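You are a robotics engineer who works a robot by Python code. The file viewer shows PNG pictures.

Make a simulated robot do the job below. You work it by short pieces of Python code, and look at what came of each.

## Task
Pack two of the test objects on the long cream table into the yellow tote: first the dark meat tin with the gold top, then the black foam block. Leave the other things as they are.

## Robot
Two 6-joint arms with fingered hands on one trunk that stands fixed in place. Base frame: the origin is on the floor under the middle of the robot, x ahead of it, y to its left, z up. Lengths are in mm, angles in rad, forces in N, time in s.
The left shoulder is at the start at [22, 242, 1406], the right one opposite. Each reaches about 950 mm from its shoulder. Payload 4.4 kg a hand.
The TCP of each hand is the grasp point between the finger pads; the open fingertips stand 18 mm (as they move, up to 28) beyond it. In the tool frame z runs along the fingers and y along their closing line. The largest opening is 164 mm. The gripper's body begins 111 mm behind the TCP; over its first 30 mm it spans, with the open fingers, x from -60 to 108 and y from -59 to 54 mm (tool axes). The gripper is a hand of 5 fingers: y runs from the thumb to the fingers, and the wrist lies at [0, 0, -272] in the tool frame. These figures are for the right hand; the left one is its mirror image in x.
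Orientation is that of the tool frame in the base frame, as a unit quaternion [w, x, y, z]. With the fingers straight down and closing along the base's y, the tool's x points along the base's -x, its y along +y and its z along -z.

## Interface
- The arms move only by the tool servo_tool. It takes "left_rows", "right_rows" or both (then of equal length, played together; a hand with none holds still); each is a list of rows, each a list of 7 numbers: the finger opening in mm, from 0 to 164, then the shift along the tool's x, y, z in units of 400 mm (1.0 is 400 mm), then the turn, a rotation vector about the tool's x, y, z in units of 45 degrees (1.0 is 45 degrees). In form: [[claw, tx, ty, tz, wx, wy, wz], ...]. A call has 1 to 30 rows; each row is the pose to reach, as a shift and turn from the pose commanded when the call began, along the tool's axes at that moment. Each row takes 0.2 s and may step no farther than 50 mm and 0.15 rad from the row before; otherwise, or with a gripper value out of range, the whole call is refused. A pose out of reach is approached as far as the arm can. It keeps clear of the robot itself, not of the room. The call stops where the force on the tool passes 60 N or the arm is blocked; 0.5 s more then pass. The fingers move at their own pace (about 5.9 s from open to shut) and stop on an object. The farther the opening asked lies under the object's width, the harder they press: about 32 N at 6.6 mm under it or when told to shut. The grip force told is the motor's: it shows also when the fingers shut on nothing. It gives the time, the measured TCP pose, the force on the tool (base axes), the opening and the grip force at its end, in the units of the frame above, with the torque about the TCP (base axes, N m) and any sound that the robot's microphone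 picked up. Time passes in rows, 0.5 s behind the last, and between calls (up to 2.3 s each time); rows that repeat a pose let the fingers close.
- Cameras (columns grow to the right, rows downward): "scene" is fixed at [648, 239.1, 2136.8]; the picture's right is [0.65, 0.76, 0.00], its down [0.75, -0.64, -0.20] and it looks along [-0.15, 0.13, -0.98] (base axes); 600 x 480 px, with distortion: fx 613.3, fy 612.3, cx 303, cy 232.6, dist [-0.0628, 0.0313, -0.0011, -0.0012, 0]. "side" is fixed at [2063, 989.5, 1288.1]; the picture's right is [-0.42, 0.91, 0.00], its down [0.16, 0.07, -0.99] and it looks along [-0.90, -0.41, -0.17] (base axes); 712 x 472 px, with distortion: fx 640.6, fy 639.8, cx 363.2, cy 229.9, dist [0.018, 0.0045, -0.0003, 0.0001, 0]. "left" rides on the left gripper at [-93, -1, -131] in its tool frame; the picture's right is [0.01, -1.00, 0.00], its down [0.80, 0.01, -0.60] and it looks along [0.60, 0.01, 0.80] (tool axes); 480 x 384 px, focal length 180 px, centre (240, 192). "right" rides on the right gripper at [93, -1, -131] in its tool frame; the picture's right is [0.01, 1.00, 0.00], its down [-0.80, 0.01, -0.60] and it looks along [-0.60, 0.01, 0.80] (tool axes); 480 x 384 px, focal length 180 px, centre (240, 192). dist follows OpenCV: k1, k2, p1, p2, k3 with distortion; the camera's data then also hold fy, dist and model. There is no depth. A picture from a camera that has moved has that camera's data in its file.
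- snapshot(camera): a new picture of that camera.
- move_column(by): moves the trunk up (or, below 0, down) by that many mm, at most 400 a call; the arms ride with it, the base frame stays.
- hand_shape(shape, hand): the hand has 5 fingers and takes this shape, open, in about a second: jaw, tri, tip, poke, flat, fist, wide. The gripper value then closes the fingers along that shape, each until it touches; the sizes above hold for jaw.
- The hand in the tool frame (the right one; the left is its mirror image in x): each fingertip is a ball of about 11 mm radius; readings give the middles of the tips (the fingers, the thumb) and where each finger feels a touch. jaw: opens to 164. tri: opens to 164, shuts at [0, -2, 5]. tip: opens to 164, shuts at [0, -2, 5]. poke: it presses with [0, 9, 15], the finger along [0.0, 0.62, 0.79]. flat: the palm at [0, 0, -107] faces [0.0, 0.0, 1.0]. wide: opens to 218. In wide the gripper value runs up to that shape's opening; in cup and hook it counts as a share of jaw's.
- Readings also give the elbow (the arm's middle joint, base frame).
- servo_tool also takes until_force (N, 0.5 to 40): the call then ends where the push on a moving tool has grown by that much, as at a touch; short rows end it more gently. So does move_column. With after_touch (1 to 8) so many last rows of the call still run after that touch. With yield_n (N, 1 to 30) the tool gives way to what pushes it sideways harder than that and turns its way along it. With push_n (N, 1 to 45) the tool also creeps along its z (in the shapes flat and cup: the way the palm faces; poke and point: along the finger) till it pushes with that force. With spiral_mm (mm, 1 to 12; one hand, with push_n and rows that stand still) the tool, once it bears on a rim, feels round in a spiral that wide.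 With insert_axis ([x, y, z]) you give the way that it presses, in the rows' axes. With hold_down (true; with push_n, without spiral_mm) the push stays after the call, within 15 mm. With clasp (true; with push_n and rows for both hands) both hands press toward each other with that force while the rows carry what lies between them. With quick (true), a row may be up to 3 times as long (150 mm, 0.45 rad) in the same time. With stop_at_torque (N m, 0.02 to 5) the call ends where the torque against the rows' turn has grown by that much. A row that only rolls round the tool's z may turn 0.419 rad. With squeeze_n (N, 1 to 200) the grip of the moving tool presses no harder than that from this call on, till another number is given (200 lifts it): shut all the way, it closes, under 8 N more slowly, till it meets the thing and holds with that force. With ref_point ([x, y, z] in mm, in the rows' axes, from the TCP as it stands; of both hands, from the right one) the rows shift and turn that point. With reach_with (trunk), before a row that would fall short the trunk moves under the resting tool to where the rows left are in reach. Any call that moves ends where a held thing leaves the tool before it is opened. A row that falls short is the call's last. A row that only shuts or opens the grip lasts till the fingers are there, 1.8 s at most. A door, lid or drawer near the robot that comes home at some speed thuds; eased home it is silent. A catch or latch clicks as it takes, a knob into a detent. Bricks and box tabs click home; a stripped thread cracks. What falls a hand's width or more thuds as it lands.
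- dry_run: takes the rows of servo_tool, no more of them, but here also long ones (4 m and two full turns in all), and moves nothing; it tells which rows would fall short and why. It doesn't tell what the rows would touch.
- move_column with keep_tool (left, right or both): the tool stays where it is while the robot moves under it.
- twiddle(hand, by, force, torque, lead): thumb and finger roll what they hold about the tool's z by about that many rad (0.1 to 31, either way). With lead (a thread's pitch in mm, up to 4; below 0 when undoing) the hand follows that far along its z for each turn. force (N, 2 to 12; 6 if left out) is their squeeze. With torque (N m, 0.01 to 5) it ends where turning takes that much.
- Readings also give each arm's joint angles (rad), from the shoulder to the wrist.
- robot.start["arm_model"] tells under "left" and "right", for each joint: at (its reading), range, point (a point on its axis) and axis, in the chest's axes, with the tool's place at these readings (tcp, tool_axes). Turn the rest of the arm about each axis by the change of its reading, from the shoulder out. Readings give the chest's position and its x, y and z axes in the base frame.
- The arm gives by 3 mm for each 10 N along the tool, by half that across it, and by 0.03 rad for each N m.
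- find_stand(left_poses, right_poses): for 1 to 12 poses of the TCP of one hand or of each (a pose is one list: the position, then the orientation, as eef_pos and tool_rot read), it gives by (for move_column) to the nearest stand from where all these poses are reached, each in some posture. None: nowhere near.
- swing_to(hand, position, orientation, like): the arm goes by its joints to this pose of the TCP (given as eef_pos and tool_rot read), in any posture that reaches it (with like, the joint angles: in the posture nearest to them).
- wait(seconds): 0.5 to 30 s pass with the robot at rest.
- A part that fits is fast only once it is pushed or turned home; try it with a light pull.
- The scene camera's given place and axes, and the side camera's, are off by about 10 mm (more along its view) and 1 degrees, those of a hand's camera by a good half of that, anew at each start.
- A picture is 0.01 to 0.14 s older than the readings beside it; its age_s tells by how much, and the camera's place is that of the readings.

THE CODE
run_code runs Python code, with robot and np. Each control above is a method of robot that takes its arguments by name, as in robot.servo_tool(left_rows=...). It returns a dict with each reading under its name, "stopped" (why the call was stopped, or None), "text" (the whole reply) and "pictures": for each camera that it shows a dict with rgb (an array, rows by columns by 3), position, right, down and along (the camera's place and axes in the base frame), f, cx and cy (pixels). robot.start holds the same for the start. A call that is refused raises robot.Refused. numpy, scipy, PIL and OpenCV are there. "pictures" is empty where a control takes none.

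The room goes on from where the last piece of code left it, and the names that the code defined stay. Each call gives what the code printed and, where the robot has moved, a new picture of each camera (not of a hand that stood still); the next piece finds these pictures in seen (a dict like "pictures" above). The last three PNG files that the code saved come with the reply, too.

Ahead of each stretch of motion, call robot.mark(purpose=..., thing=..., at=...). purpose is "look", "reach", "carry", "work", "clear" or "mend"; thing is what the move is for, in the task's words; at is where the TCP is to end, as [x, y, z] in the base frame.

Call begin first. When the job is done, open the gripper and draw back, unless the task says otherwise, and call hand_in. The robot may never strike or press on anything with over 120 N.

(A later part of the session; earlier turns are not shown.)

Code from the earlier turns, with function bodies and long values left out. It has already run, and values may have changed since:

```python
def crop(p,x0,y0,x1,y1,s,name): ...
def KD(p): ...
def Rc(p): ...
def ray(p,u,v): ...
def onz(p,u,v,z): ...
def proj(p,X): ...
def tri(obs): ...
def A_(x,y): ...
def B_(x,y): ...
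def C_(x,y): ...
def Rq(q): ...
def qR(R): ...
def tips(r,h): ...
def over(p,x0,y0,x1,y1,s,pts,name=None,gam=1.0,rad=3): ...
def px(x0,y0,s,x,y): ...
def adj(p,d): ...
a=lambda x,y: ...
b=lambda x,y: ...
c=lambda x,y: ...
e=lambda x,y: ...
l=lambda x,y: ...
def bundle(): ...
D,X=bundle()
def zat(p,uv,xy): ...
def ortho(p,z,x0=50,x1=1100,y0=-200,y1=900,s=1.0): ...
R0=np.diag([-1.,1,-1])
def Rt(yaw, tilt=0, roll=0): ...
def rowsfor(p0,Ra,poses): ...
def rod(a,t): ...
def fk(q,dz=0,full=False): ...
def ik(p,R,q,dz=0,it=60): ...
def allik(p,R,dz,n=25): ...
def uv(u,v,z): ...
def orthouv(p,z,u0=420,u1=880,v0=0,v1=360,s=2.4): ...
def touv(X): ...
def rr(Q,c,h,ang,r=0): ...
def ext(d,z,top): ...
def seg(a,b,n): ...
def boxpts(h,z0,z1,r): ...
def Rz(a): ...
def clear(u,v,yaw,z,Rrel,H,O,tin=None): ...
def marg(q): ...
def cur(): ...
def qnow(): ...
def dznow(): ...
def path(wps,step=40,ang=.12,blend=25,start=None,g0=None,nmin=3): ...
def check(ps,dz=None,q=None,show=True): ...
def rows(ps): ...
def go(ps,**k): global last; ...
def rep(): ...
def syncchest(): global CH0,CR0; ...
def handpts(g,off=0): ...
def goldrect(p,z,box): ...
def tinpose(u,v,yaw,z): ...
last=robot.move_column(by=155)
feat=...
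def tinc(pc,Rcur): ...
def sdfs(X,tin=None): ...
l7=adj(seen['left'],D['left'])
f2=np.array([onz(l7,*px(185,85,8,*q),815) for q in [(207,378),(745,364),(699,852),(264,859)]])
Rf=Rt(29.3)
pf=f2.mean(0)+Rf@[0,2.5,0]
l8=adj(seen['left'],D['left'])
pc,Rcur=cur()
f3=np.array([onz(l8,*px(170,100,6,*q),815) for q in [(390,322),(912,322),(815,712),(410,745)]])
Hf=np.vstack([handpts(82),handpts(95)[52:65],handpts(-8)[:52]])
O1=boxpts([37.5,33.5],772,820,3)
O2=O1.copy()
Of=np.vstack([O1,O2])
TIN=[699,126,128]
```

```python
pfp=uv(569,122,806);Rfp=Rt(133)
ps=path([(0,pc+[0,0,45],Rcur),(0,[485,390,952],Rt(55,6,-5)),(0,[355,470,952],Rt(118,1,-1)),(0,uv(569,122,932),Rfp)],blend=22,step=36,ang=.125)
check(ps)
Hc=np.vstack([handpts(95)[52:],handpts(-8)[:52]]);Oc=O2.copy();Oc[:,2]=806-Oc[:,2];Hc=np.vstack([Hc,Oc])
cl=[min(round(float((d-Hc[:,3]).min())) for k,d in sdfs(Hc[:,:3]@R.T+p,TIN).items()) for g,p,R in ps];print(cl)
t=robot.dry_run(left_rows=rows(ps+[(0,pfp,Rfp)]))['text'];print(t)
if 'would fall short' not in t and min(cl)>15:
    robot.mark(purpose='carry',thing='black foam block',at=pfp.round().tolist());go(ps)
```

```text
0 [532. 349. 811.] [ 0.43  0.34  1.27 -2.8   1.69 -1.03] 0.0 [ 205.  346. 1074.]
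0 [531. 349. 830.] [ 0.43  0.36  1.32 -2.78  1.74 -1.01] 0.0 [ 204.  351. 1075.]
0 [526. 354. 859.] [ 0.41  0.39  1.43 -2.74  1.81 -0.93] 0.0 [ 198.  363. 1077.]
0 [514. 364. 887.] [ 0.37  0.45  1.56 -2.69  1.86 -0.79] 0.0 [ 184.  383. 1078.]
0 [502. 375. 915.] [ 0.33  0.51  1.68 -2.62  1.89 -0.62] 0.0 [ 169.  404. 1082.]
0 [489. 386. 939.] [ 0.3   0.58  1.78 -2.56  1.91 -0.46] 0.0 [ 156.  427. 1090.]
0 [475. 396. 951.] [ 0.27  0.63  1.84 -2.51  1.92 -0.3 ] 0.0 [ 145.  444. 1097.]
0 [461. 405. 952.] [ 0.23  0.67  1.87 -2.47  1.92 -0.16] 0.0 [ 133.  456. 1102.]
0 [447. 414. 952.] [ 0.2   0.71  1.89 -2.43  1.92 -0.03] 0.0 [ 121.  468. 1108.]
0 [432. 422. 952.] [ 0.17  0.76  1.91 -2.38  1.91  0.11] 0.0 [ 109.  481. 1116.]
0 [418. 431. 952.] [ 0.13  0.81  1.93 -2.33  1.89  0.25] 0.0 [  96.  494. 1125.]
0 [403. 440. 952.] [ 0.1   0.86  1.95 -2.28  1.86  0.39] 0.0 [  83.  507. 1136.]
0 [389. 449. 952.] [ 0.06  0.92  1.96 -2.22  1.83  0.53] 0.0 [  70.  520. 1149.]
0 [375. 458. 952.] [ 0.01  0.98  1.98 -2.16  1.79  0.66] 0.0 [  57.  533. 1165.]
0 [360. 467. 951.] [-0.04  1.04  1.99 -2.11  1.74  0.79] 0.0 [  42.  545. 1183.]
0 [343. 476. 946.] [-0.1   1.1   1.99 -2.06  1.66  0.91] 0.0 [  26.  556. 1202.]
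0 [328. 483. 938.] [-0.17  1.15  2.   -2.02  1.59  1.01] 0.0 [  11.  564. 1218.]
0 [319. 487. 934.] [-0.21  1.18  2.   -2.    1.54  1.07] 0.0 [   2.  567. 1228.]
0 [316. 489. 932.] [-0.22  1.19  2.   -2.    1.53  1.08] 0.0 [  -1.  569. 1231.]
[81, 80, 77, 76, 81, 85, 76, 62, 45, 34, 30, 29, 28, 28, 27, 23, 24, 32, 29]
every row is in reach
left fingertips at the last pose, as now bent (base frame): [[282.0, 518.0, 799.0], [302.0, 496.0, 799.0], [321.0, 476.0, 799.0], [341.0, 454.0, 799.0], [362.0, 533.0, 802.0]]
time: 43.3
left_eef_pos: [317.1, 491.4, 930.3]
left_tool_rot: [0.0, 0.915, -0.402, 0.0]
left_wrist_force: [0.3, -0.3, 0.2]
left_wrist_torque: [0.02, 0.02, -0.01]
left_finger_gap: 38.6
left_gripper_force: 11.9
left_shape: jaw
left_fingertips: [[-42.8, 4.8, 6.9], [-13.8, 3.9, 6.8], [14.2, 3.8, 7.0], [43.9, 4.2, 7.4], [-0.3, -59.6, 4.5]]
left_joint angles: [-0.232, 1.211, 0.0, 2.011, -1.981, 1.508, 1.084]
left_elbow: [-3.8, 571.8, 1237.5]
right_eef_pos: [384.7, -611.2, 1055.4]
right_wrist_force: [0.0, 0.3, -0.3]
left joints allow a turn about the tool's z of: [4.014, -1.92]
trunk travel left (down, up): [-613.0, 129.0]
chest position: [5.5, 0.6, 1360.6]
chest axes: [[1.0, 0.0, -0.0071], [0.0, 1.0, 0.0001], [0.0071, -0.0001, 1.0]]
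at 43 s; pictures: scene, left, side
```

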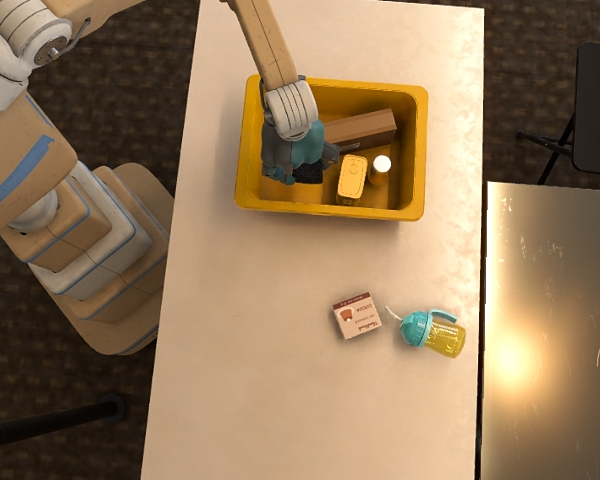

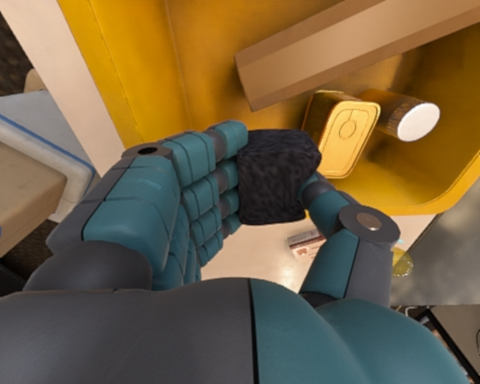

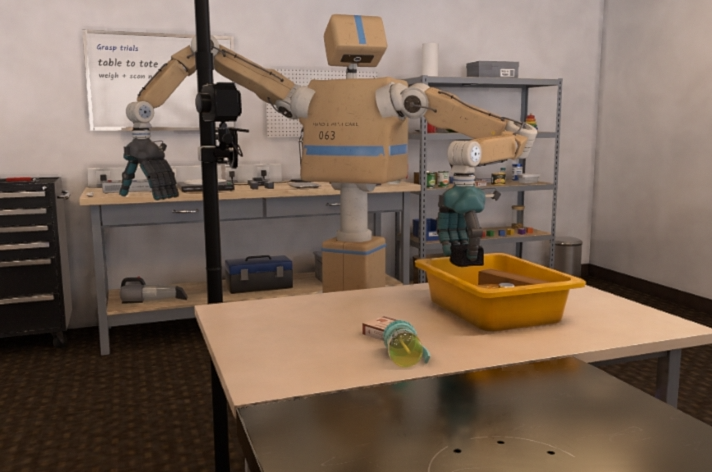

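```python
P9=dict(seen);S9=last;syncchest();pc,Rcur=cur()
l9=adj(seen['left'],D['left'])
over(l9,100,0,460,260,3,np.vstack([feat,uv(699,126,850)]),'a.png',.8)
over(adj(seen['scene'],D['scene']),230,90,400,230,7,np.vstack([feat,tips(last,'left')]),'b.png',.7)
over(adj(seen['side'],D['side']),410,180,530,300,8,np.vstack([feat,tips(last,'left')]),'c.png',.6)
print(touv(pc),touv(onz(l9,252,111,868)),touv(onz(l9,349,139,850)))
```

```text
[[571.696 123.249 930.3  ]] [[585.729 172.774 868.   ]] [[706.479 129.578 850.   ]]
at 43 s; pictures: a.png, b.png, c.png
```

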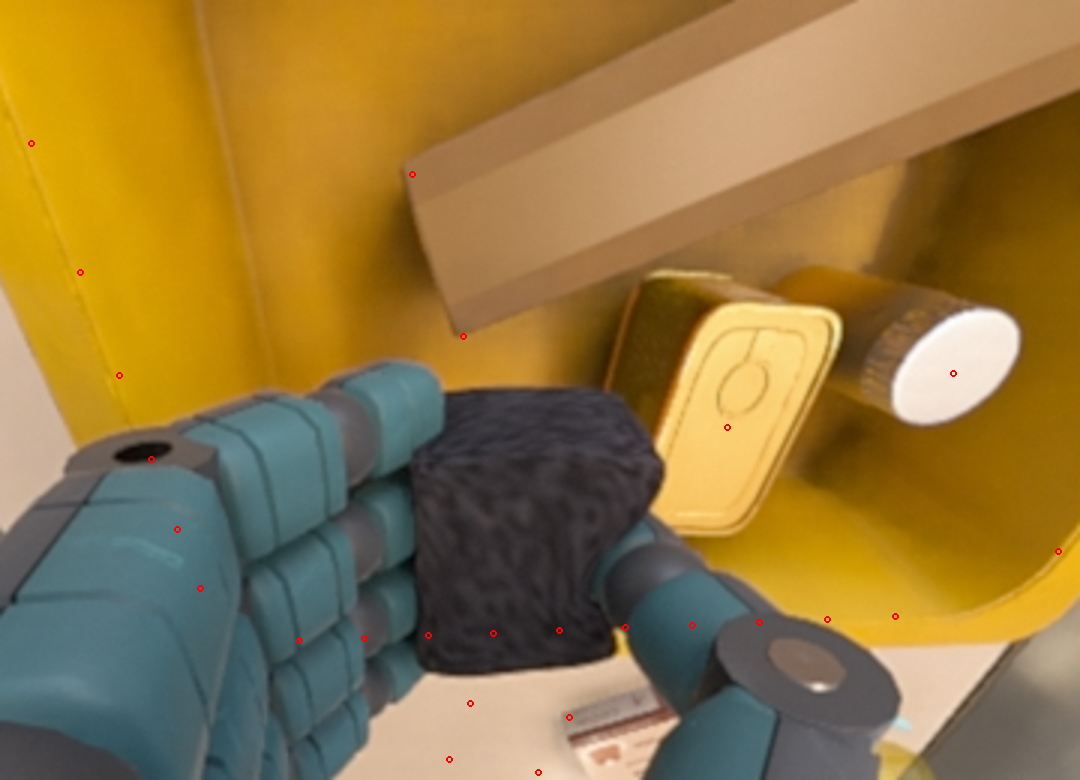

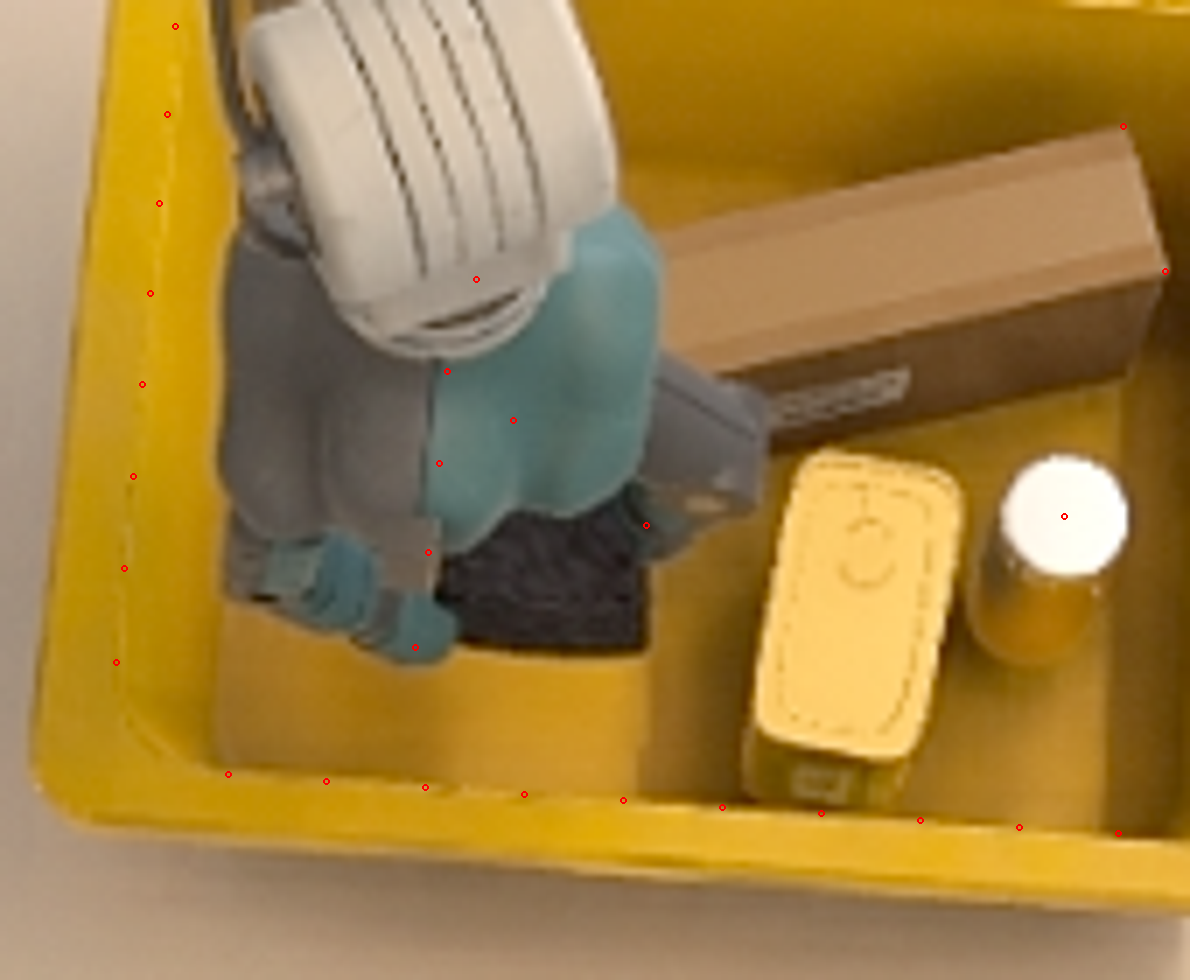

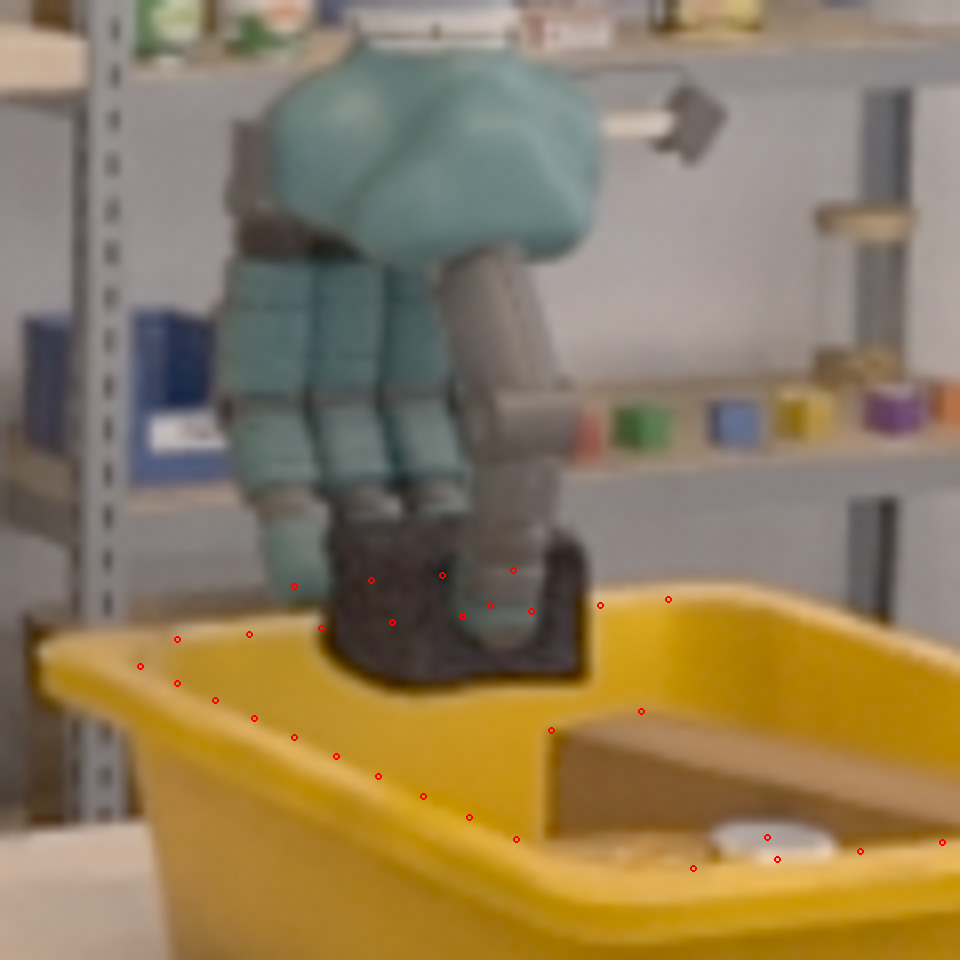

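```python
go(path([(0,uv(571,121,845),Rfp)],step=22))
if last['stopped'] is None and np.linalg.norm(last['left_wrist_force'])<2.5:
    go(path([(0,uv(571,121,803),Rfp)],step=5),until_force=2.5)
print(touv(cur()[0]))
```

```text
time: 45.0
left_eef_pos: [316.6, 487.7, 843.5]
left_tool_rot: [0.001, 0.916, -0.4, 0.0]
left_wrist_force: [-0.8, -0.1, -0.7]
left_wrist_torque: [0.02, 0.04, 0.02]
left_finger_gap: 38.1
left_gripper_force: 11.9
left_shape: jaw
left_fingertips: [[-42.8, 4.8, 6.9], [-13.8, 3.9, 6.8], [14.2, 3.8, 7.0], [43.9, 4.2, 7.4], [-0.3, -59.6, 4.5]]
left_joint angles: [-0.199, 0.901, 0.0, 1.855, -2.257, 1.553, 0.913]
left_elbow: [-13.4, 519.6, 1141.5]
right_eef_pos: [384.7, -611.5, 1055.2]
right_wrist_force: [0.4, 0.4, 0.0]
left joints allow a turn about the tool's z of: [3.84, -2.094]
trunk travel left (down, up): [-613.0, 129.0]
chest position: [5.5, 0.3, 1360.6]
chest axes: [[1.0, 0.0, -0.0071], [0.0, 1.0, 0.0004], [0.0071, -0.0004, 1.0]]
time: 48.0
left_eef_pos: [317.5, 490.4, 806.7]
left_tool_rot: [-0.003, 0.918, -0.395, 0.001]
left_wrist_force: [-0.1, -0.5, 1.7]
left_wrist_torque: [0.04, -0.03, 0.03]
left_finger_gap: 36.0
left_gripper_force: 12.5
left_shape: jaw
left_fingertips: [[-43.1, 3.8, 5.3], [-13.8, 3.9, 6.8], [14.2, 3.9, 5.5], [42.9, 3.2, 5.9], [0.2, -57.5, 2.5]]
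left_joint angles: [-0.19, 0.803, 0.0, 1.773, -2.356, 1.52, 0.846]
left_elbow: [-13.3, 497.3, 1116.7]
right_eef_pos: [385.4, -612.1, 1054.5]
right_wrist_force: [-0.3, 0.9, 0.5]
left joints allow a turn about the tool's z of: [3.84, -2.094]
trunk travel left (down, up): [-613.0, 129.0]
chest position: [5.3, -1.3, 1360.5]
chest axes: [[1.0, 0.0, -0.007], [0.0, 1.0, 0.0006], [0.007, -0.0006, 1.0]]
stopped in row 11 (left hand): the force on the tool changed by as much as was asked; the commanded pose now lies on the row's line, as far along as the tool got
[[571.272 122.259 806.7  ]]
at 48 s; pictures: scene, left, side
```

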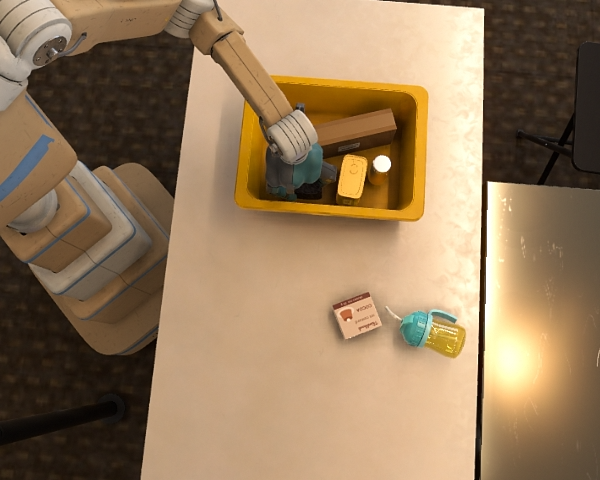

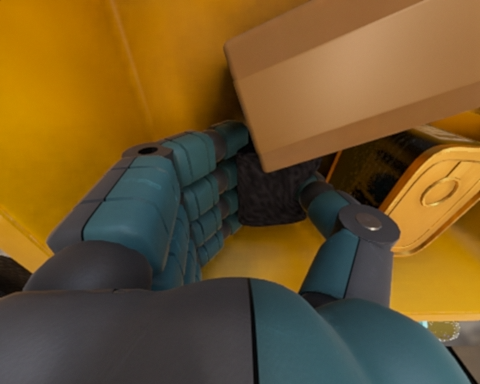

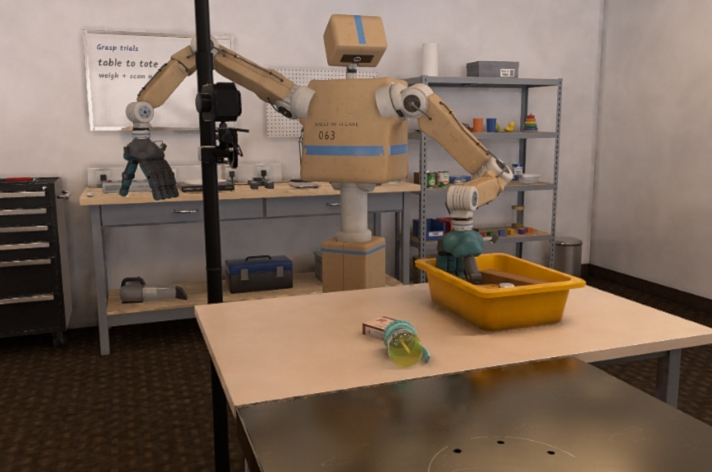

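```python
pc,Rcur=cur()
robot.mark(purpose='clear',thing='black foam block',at=[320,470,1020])
go([(86,pc,Rcur)])
over(adj(last['pictures']['left'],D['left']) if 'left' in last['pictures'] else adj(robot.snapshot(camera='left')['pictures']['left'],D['left']),120,80,400,280,4,tips(last,'left'),'a.png',.5)
```

```text
time: 49.2
left_eef_pos: [317.4, 490.7, 806.3]
left_tool_rot: [-0.003, 0.918, -0.395, -0.001]
left_wrist_force: [0.3, 0.6, -0.3]
left_mean force: [0.19, -0.08, 0.63]
left_wrist_torque: [0.0, -0.01, -0.01]
left_finger_gap: 85.7
left_gripper_force: 0.1
left_shape: jaw
left_fingertips: [[-43.0, 53.8, 5.8], [-14.6, 54.5, 5.3], [14.5, 53.2, 5.6], [43.2, 54.2, 5.8], [-0.3, -56.9, 3.9]]
left_joint angles: [-0.19, 0.803, 0.0, 1.772, -2.354, 1.52, 0.845]
left_elbow: [-13.3, 497.3, 1116.7]
right_eef_pos: [385.5, -611.9, 1054.6]
right_wrist_force: [0.1, -0.5, 0.2]
left joints allow a turn about the tool's z of: [3.84, -2.094]
trunk travel left (down, up): [-613.0, 129.0]
chest position: [5.3, -1.1, 1360.5]
chest axes: [[1.0, 0.0, -0.0071], [0.0, 1.0, 0.0005], [0.0071, -0.0005, 1.0]]
at 49 s; pictures: scene, left, side, a.png
```

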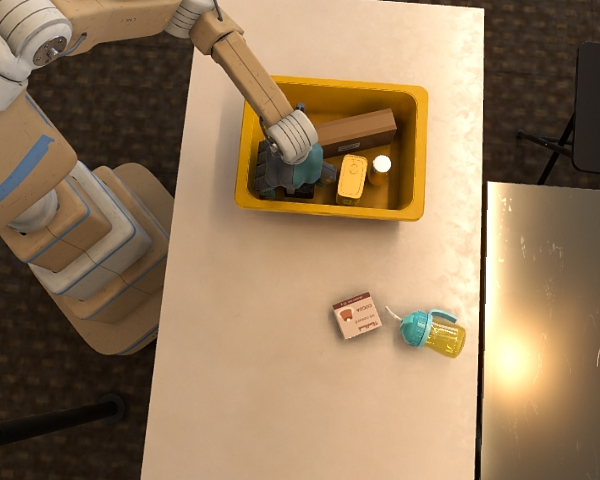

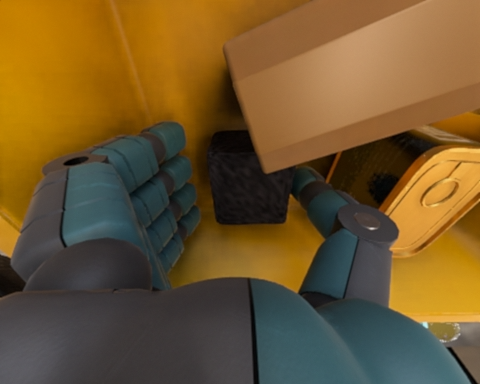

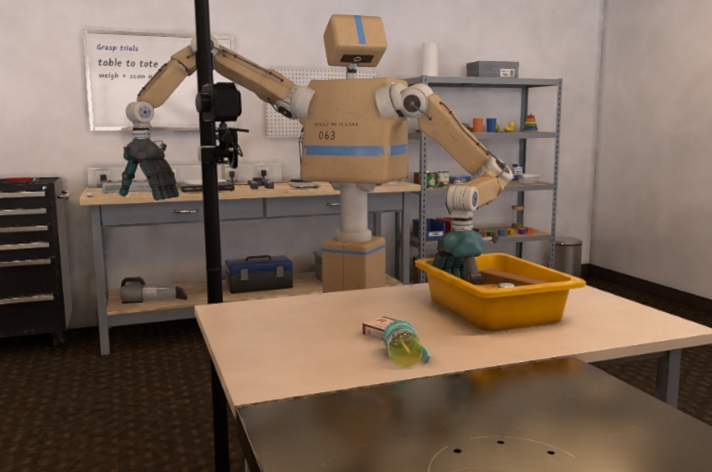

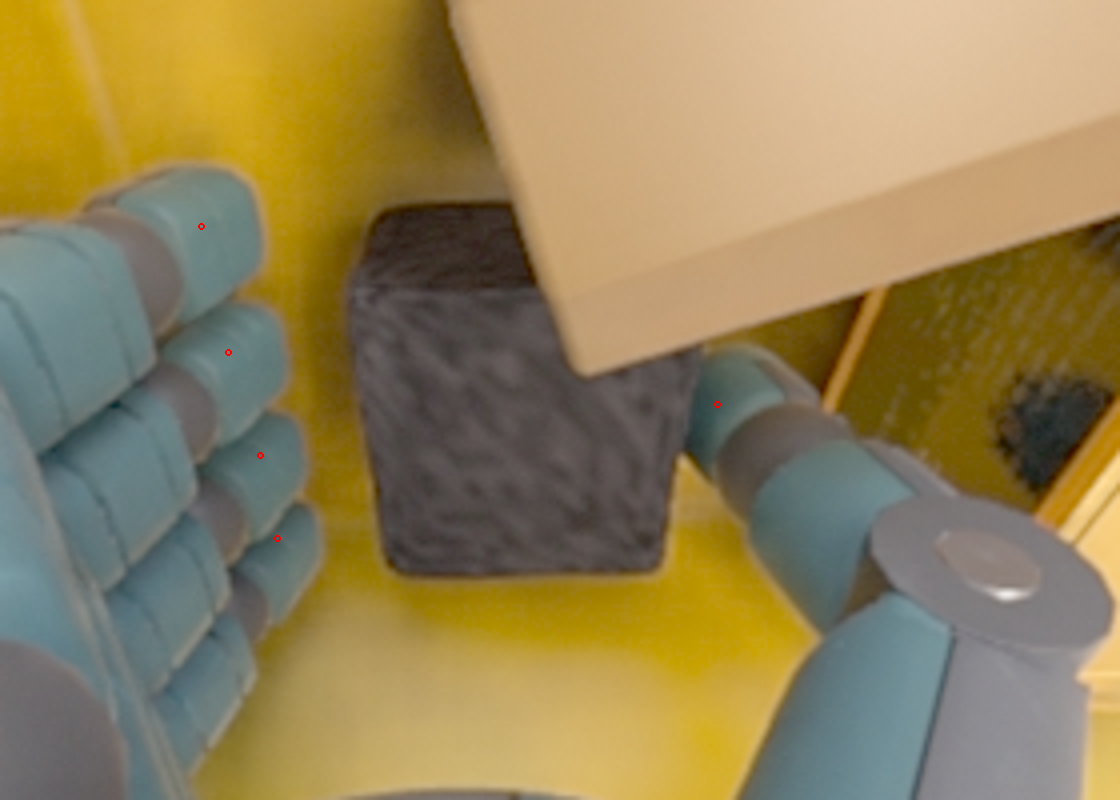

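```python
syncchest();pc,Rcur=cur()
end=np.array([352,492,1020.])
ps=path([(86,pc+uv(4,0,14),Rcur),(86,pc+uv(4,0,125),Rcur),(164,end,Rcur)],blend=8,step=28)
check(ps)
cl=[]
for g,p,R in ps:
    H=handpts(g);cl.append(min(round(float((d-H[:,3]).min())) for k,d in sdfs(H[:,:3]@R.T+p,TIN).items()))
print(cl)
t=robot.dry_run(left_rows=rows(ps))['text'];print(t)
if 'would fall short' not in t and min(cl)>4:
    robot.mark(purpose='clear',thing='black foam block',at=end.tolist());go(ps)
```

```text
86 [318. 492. 812.] [-0.17  0.81  1.77 -2.35  1.54  0.85] 0.1 [  -8.  497. 1117.]
86 [320. 493. 827.] [-0.17  0.84  1.79 -2.31  1.55  0.87] 0.0 [  -7.  506. 1126.]
86 [320. 494. 851.] [-0.18  0.91  1.84 -2.25  1.57  0.92] 0.0 [  -6.  521. 1144.]
86 [320. 494. 878.] [-0.18  0.99  1.9  -2.18  1.58  0.97] 0.0 [  -4.  537. 1166.]
86 [320. 494. 905.] [-0.19  1.07  1.94 -2.1   1.57  1.03] 0.0 [  -2.  553. 1192.]
89 [321. 493. 932.] [-0.19  1.17  1.98 -2.01  1.56  1.08] 0.0 [   3.  567. 1222.]
109 [329. 493. 957.] [-0.16  1.24  1.99 -1.94  1.56  1.11] 0.0 [  13.  576. 1243.]
131 [338. 493. 982.] [-0.12  1.29  2.   -1.88  1.57  1.13] 0.0 [  24.  583. 1263.]
149 [ 346.  492. 1003.] [-0.09  1.34  2.   -1.82  1.59  1.15] 0.0 [  32.  586. 1278.]
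160 [ 350.  492. 1016.] [-0.07  1.36  2.   -1.79  1.6   1.15] 0.0 [  37.  588. 1287.]
164 [ 352.  492. 1020.] [-0.06  1.37  1.99 -1.78  1.6   1.16] 0.0 [  39.  589. 1289.]
[10, 13, 16, 20, 24, 39, 58, 80, 99, 111, 115]
every row is in reach
left fingertips at the last pose, as now bent (base frame): [[285.0, 487.0, 1013.0], [304.0, 466.0, 1013.0], [324.0, 446.0, 1013.0], [344.0, 425.0, 1014.0], [395.0, 532.0, 1017.0]]
time: 52.6
left_eef_pos: [352.5, 493.9, 1020.0]
left_tool_rot: [-0.003, 0.918, -0.395, -0.001]
left_wrist_force: [0.5, 0.0, -0.3]
left_wrist_torque: [0.02, 0.01, -0.01]
left_finger_gap: 163.9
left_gripper_force: 0.0
left_shape: jaw
left_fingertips: [[-42.0, 92.6, 7.1], [-13.7, 93.1, 7.4], [14.1, 92.6, 7.2], [43.4, 93.0, 6.8], [0.8, -97.2, 3.1]]
left_joint angles: [-0.091, 1.417, 0.0, 2.007, -1.754, 1.55, 1.162]
left_elbow: [34.9, 590.0, 1304.2]
right_eef_pos: [383.9, -611.8, 1055.5]
right_wrist_force: [-0.6, -0.1, 0.6]
left joints allow a turn about the tool's z of: [4.014, -1.745]
trunk travel left (down, up): [-613.0, 129.0]
chest position: [5.5, 0.7, 1359.7]
chest axes: [[1.0, 0.0, -0.0074], [0.0, 1.0, 0.0001], [0.0074, -0.0001, 1.0]]
at 53 s; pictures: scene, left, side
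```

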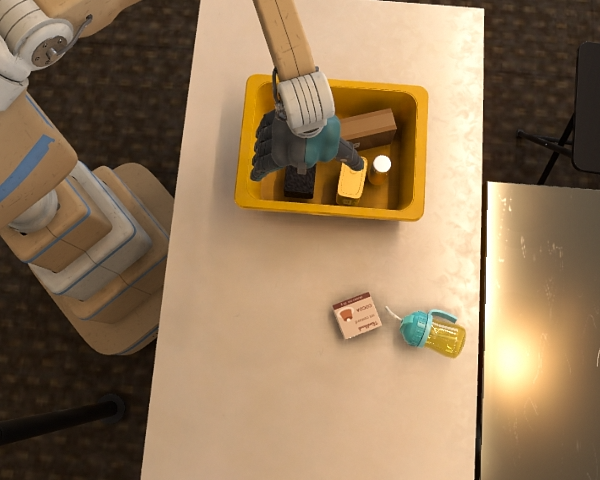

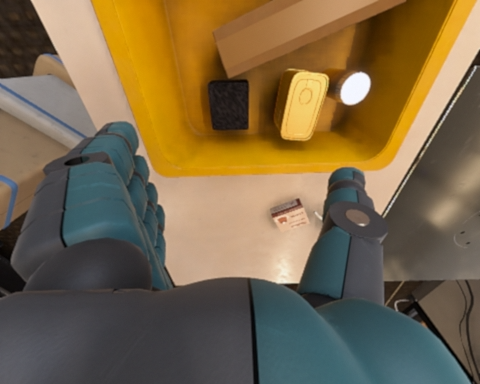

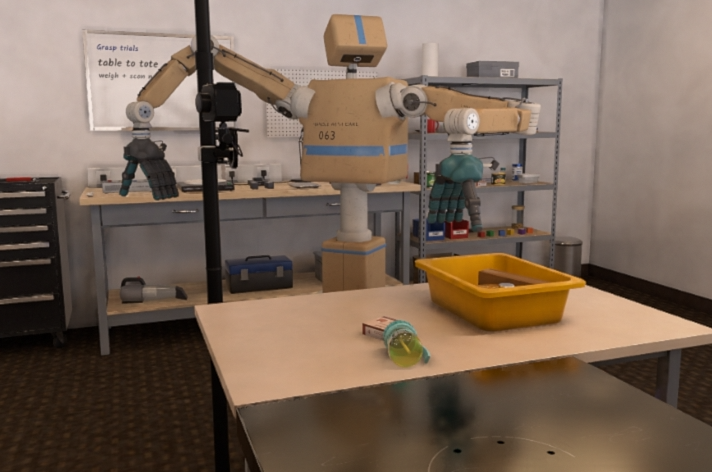

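Request:
hand_in()

```text
Handed in.
```

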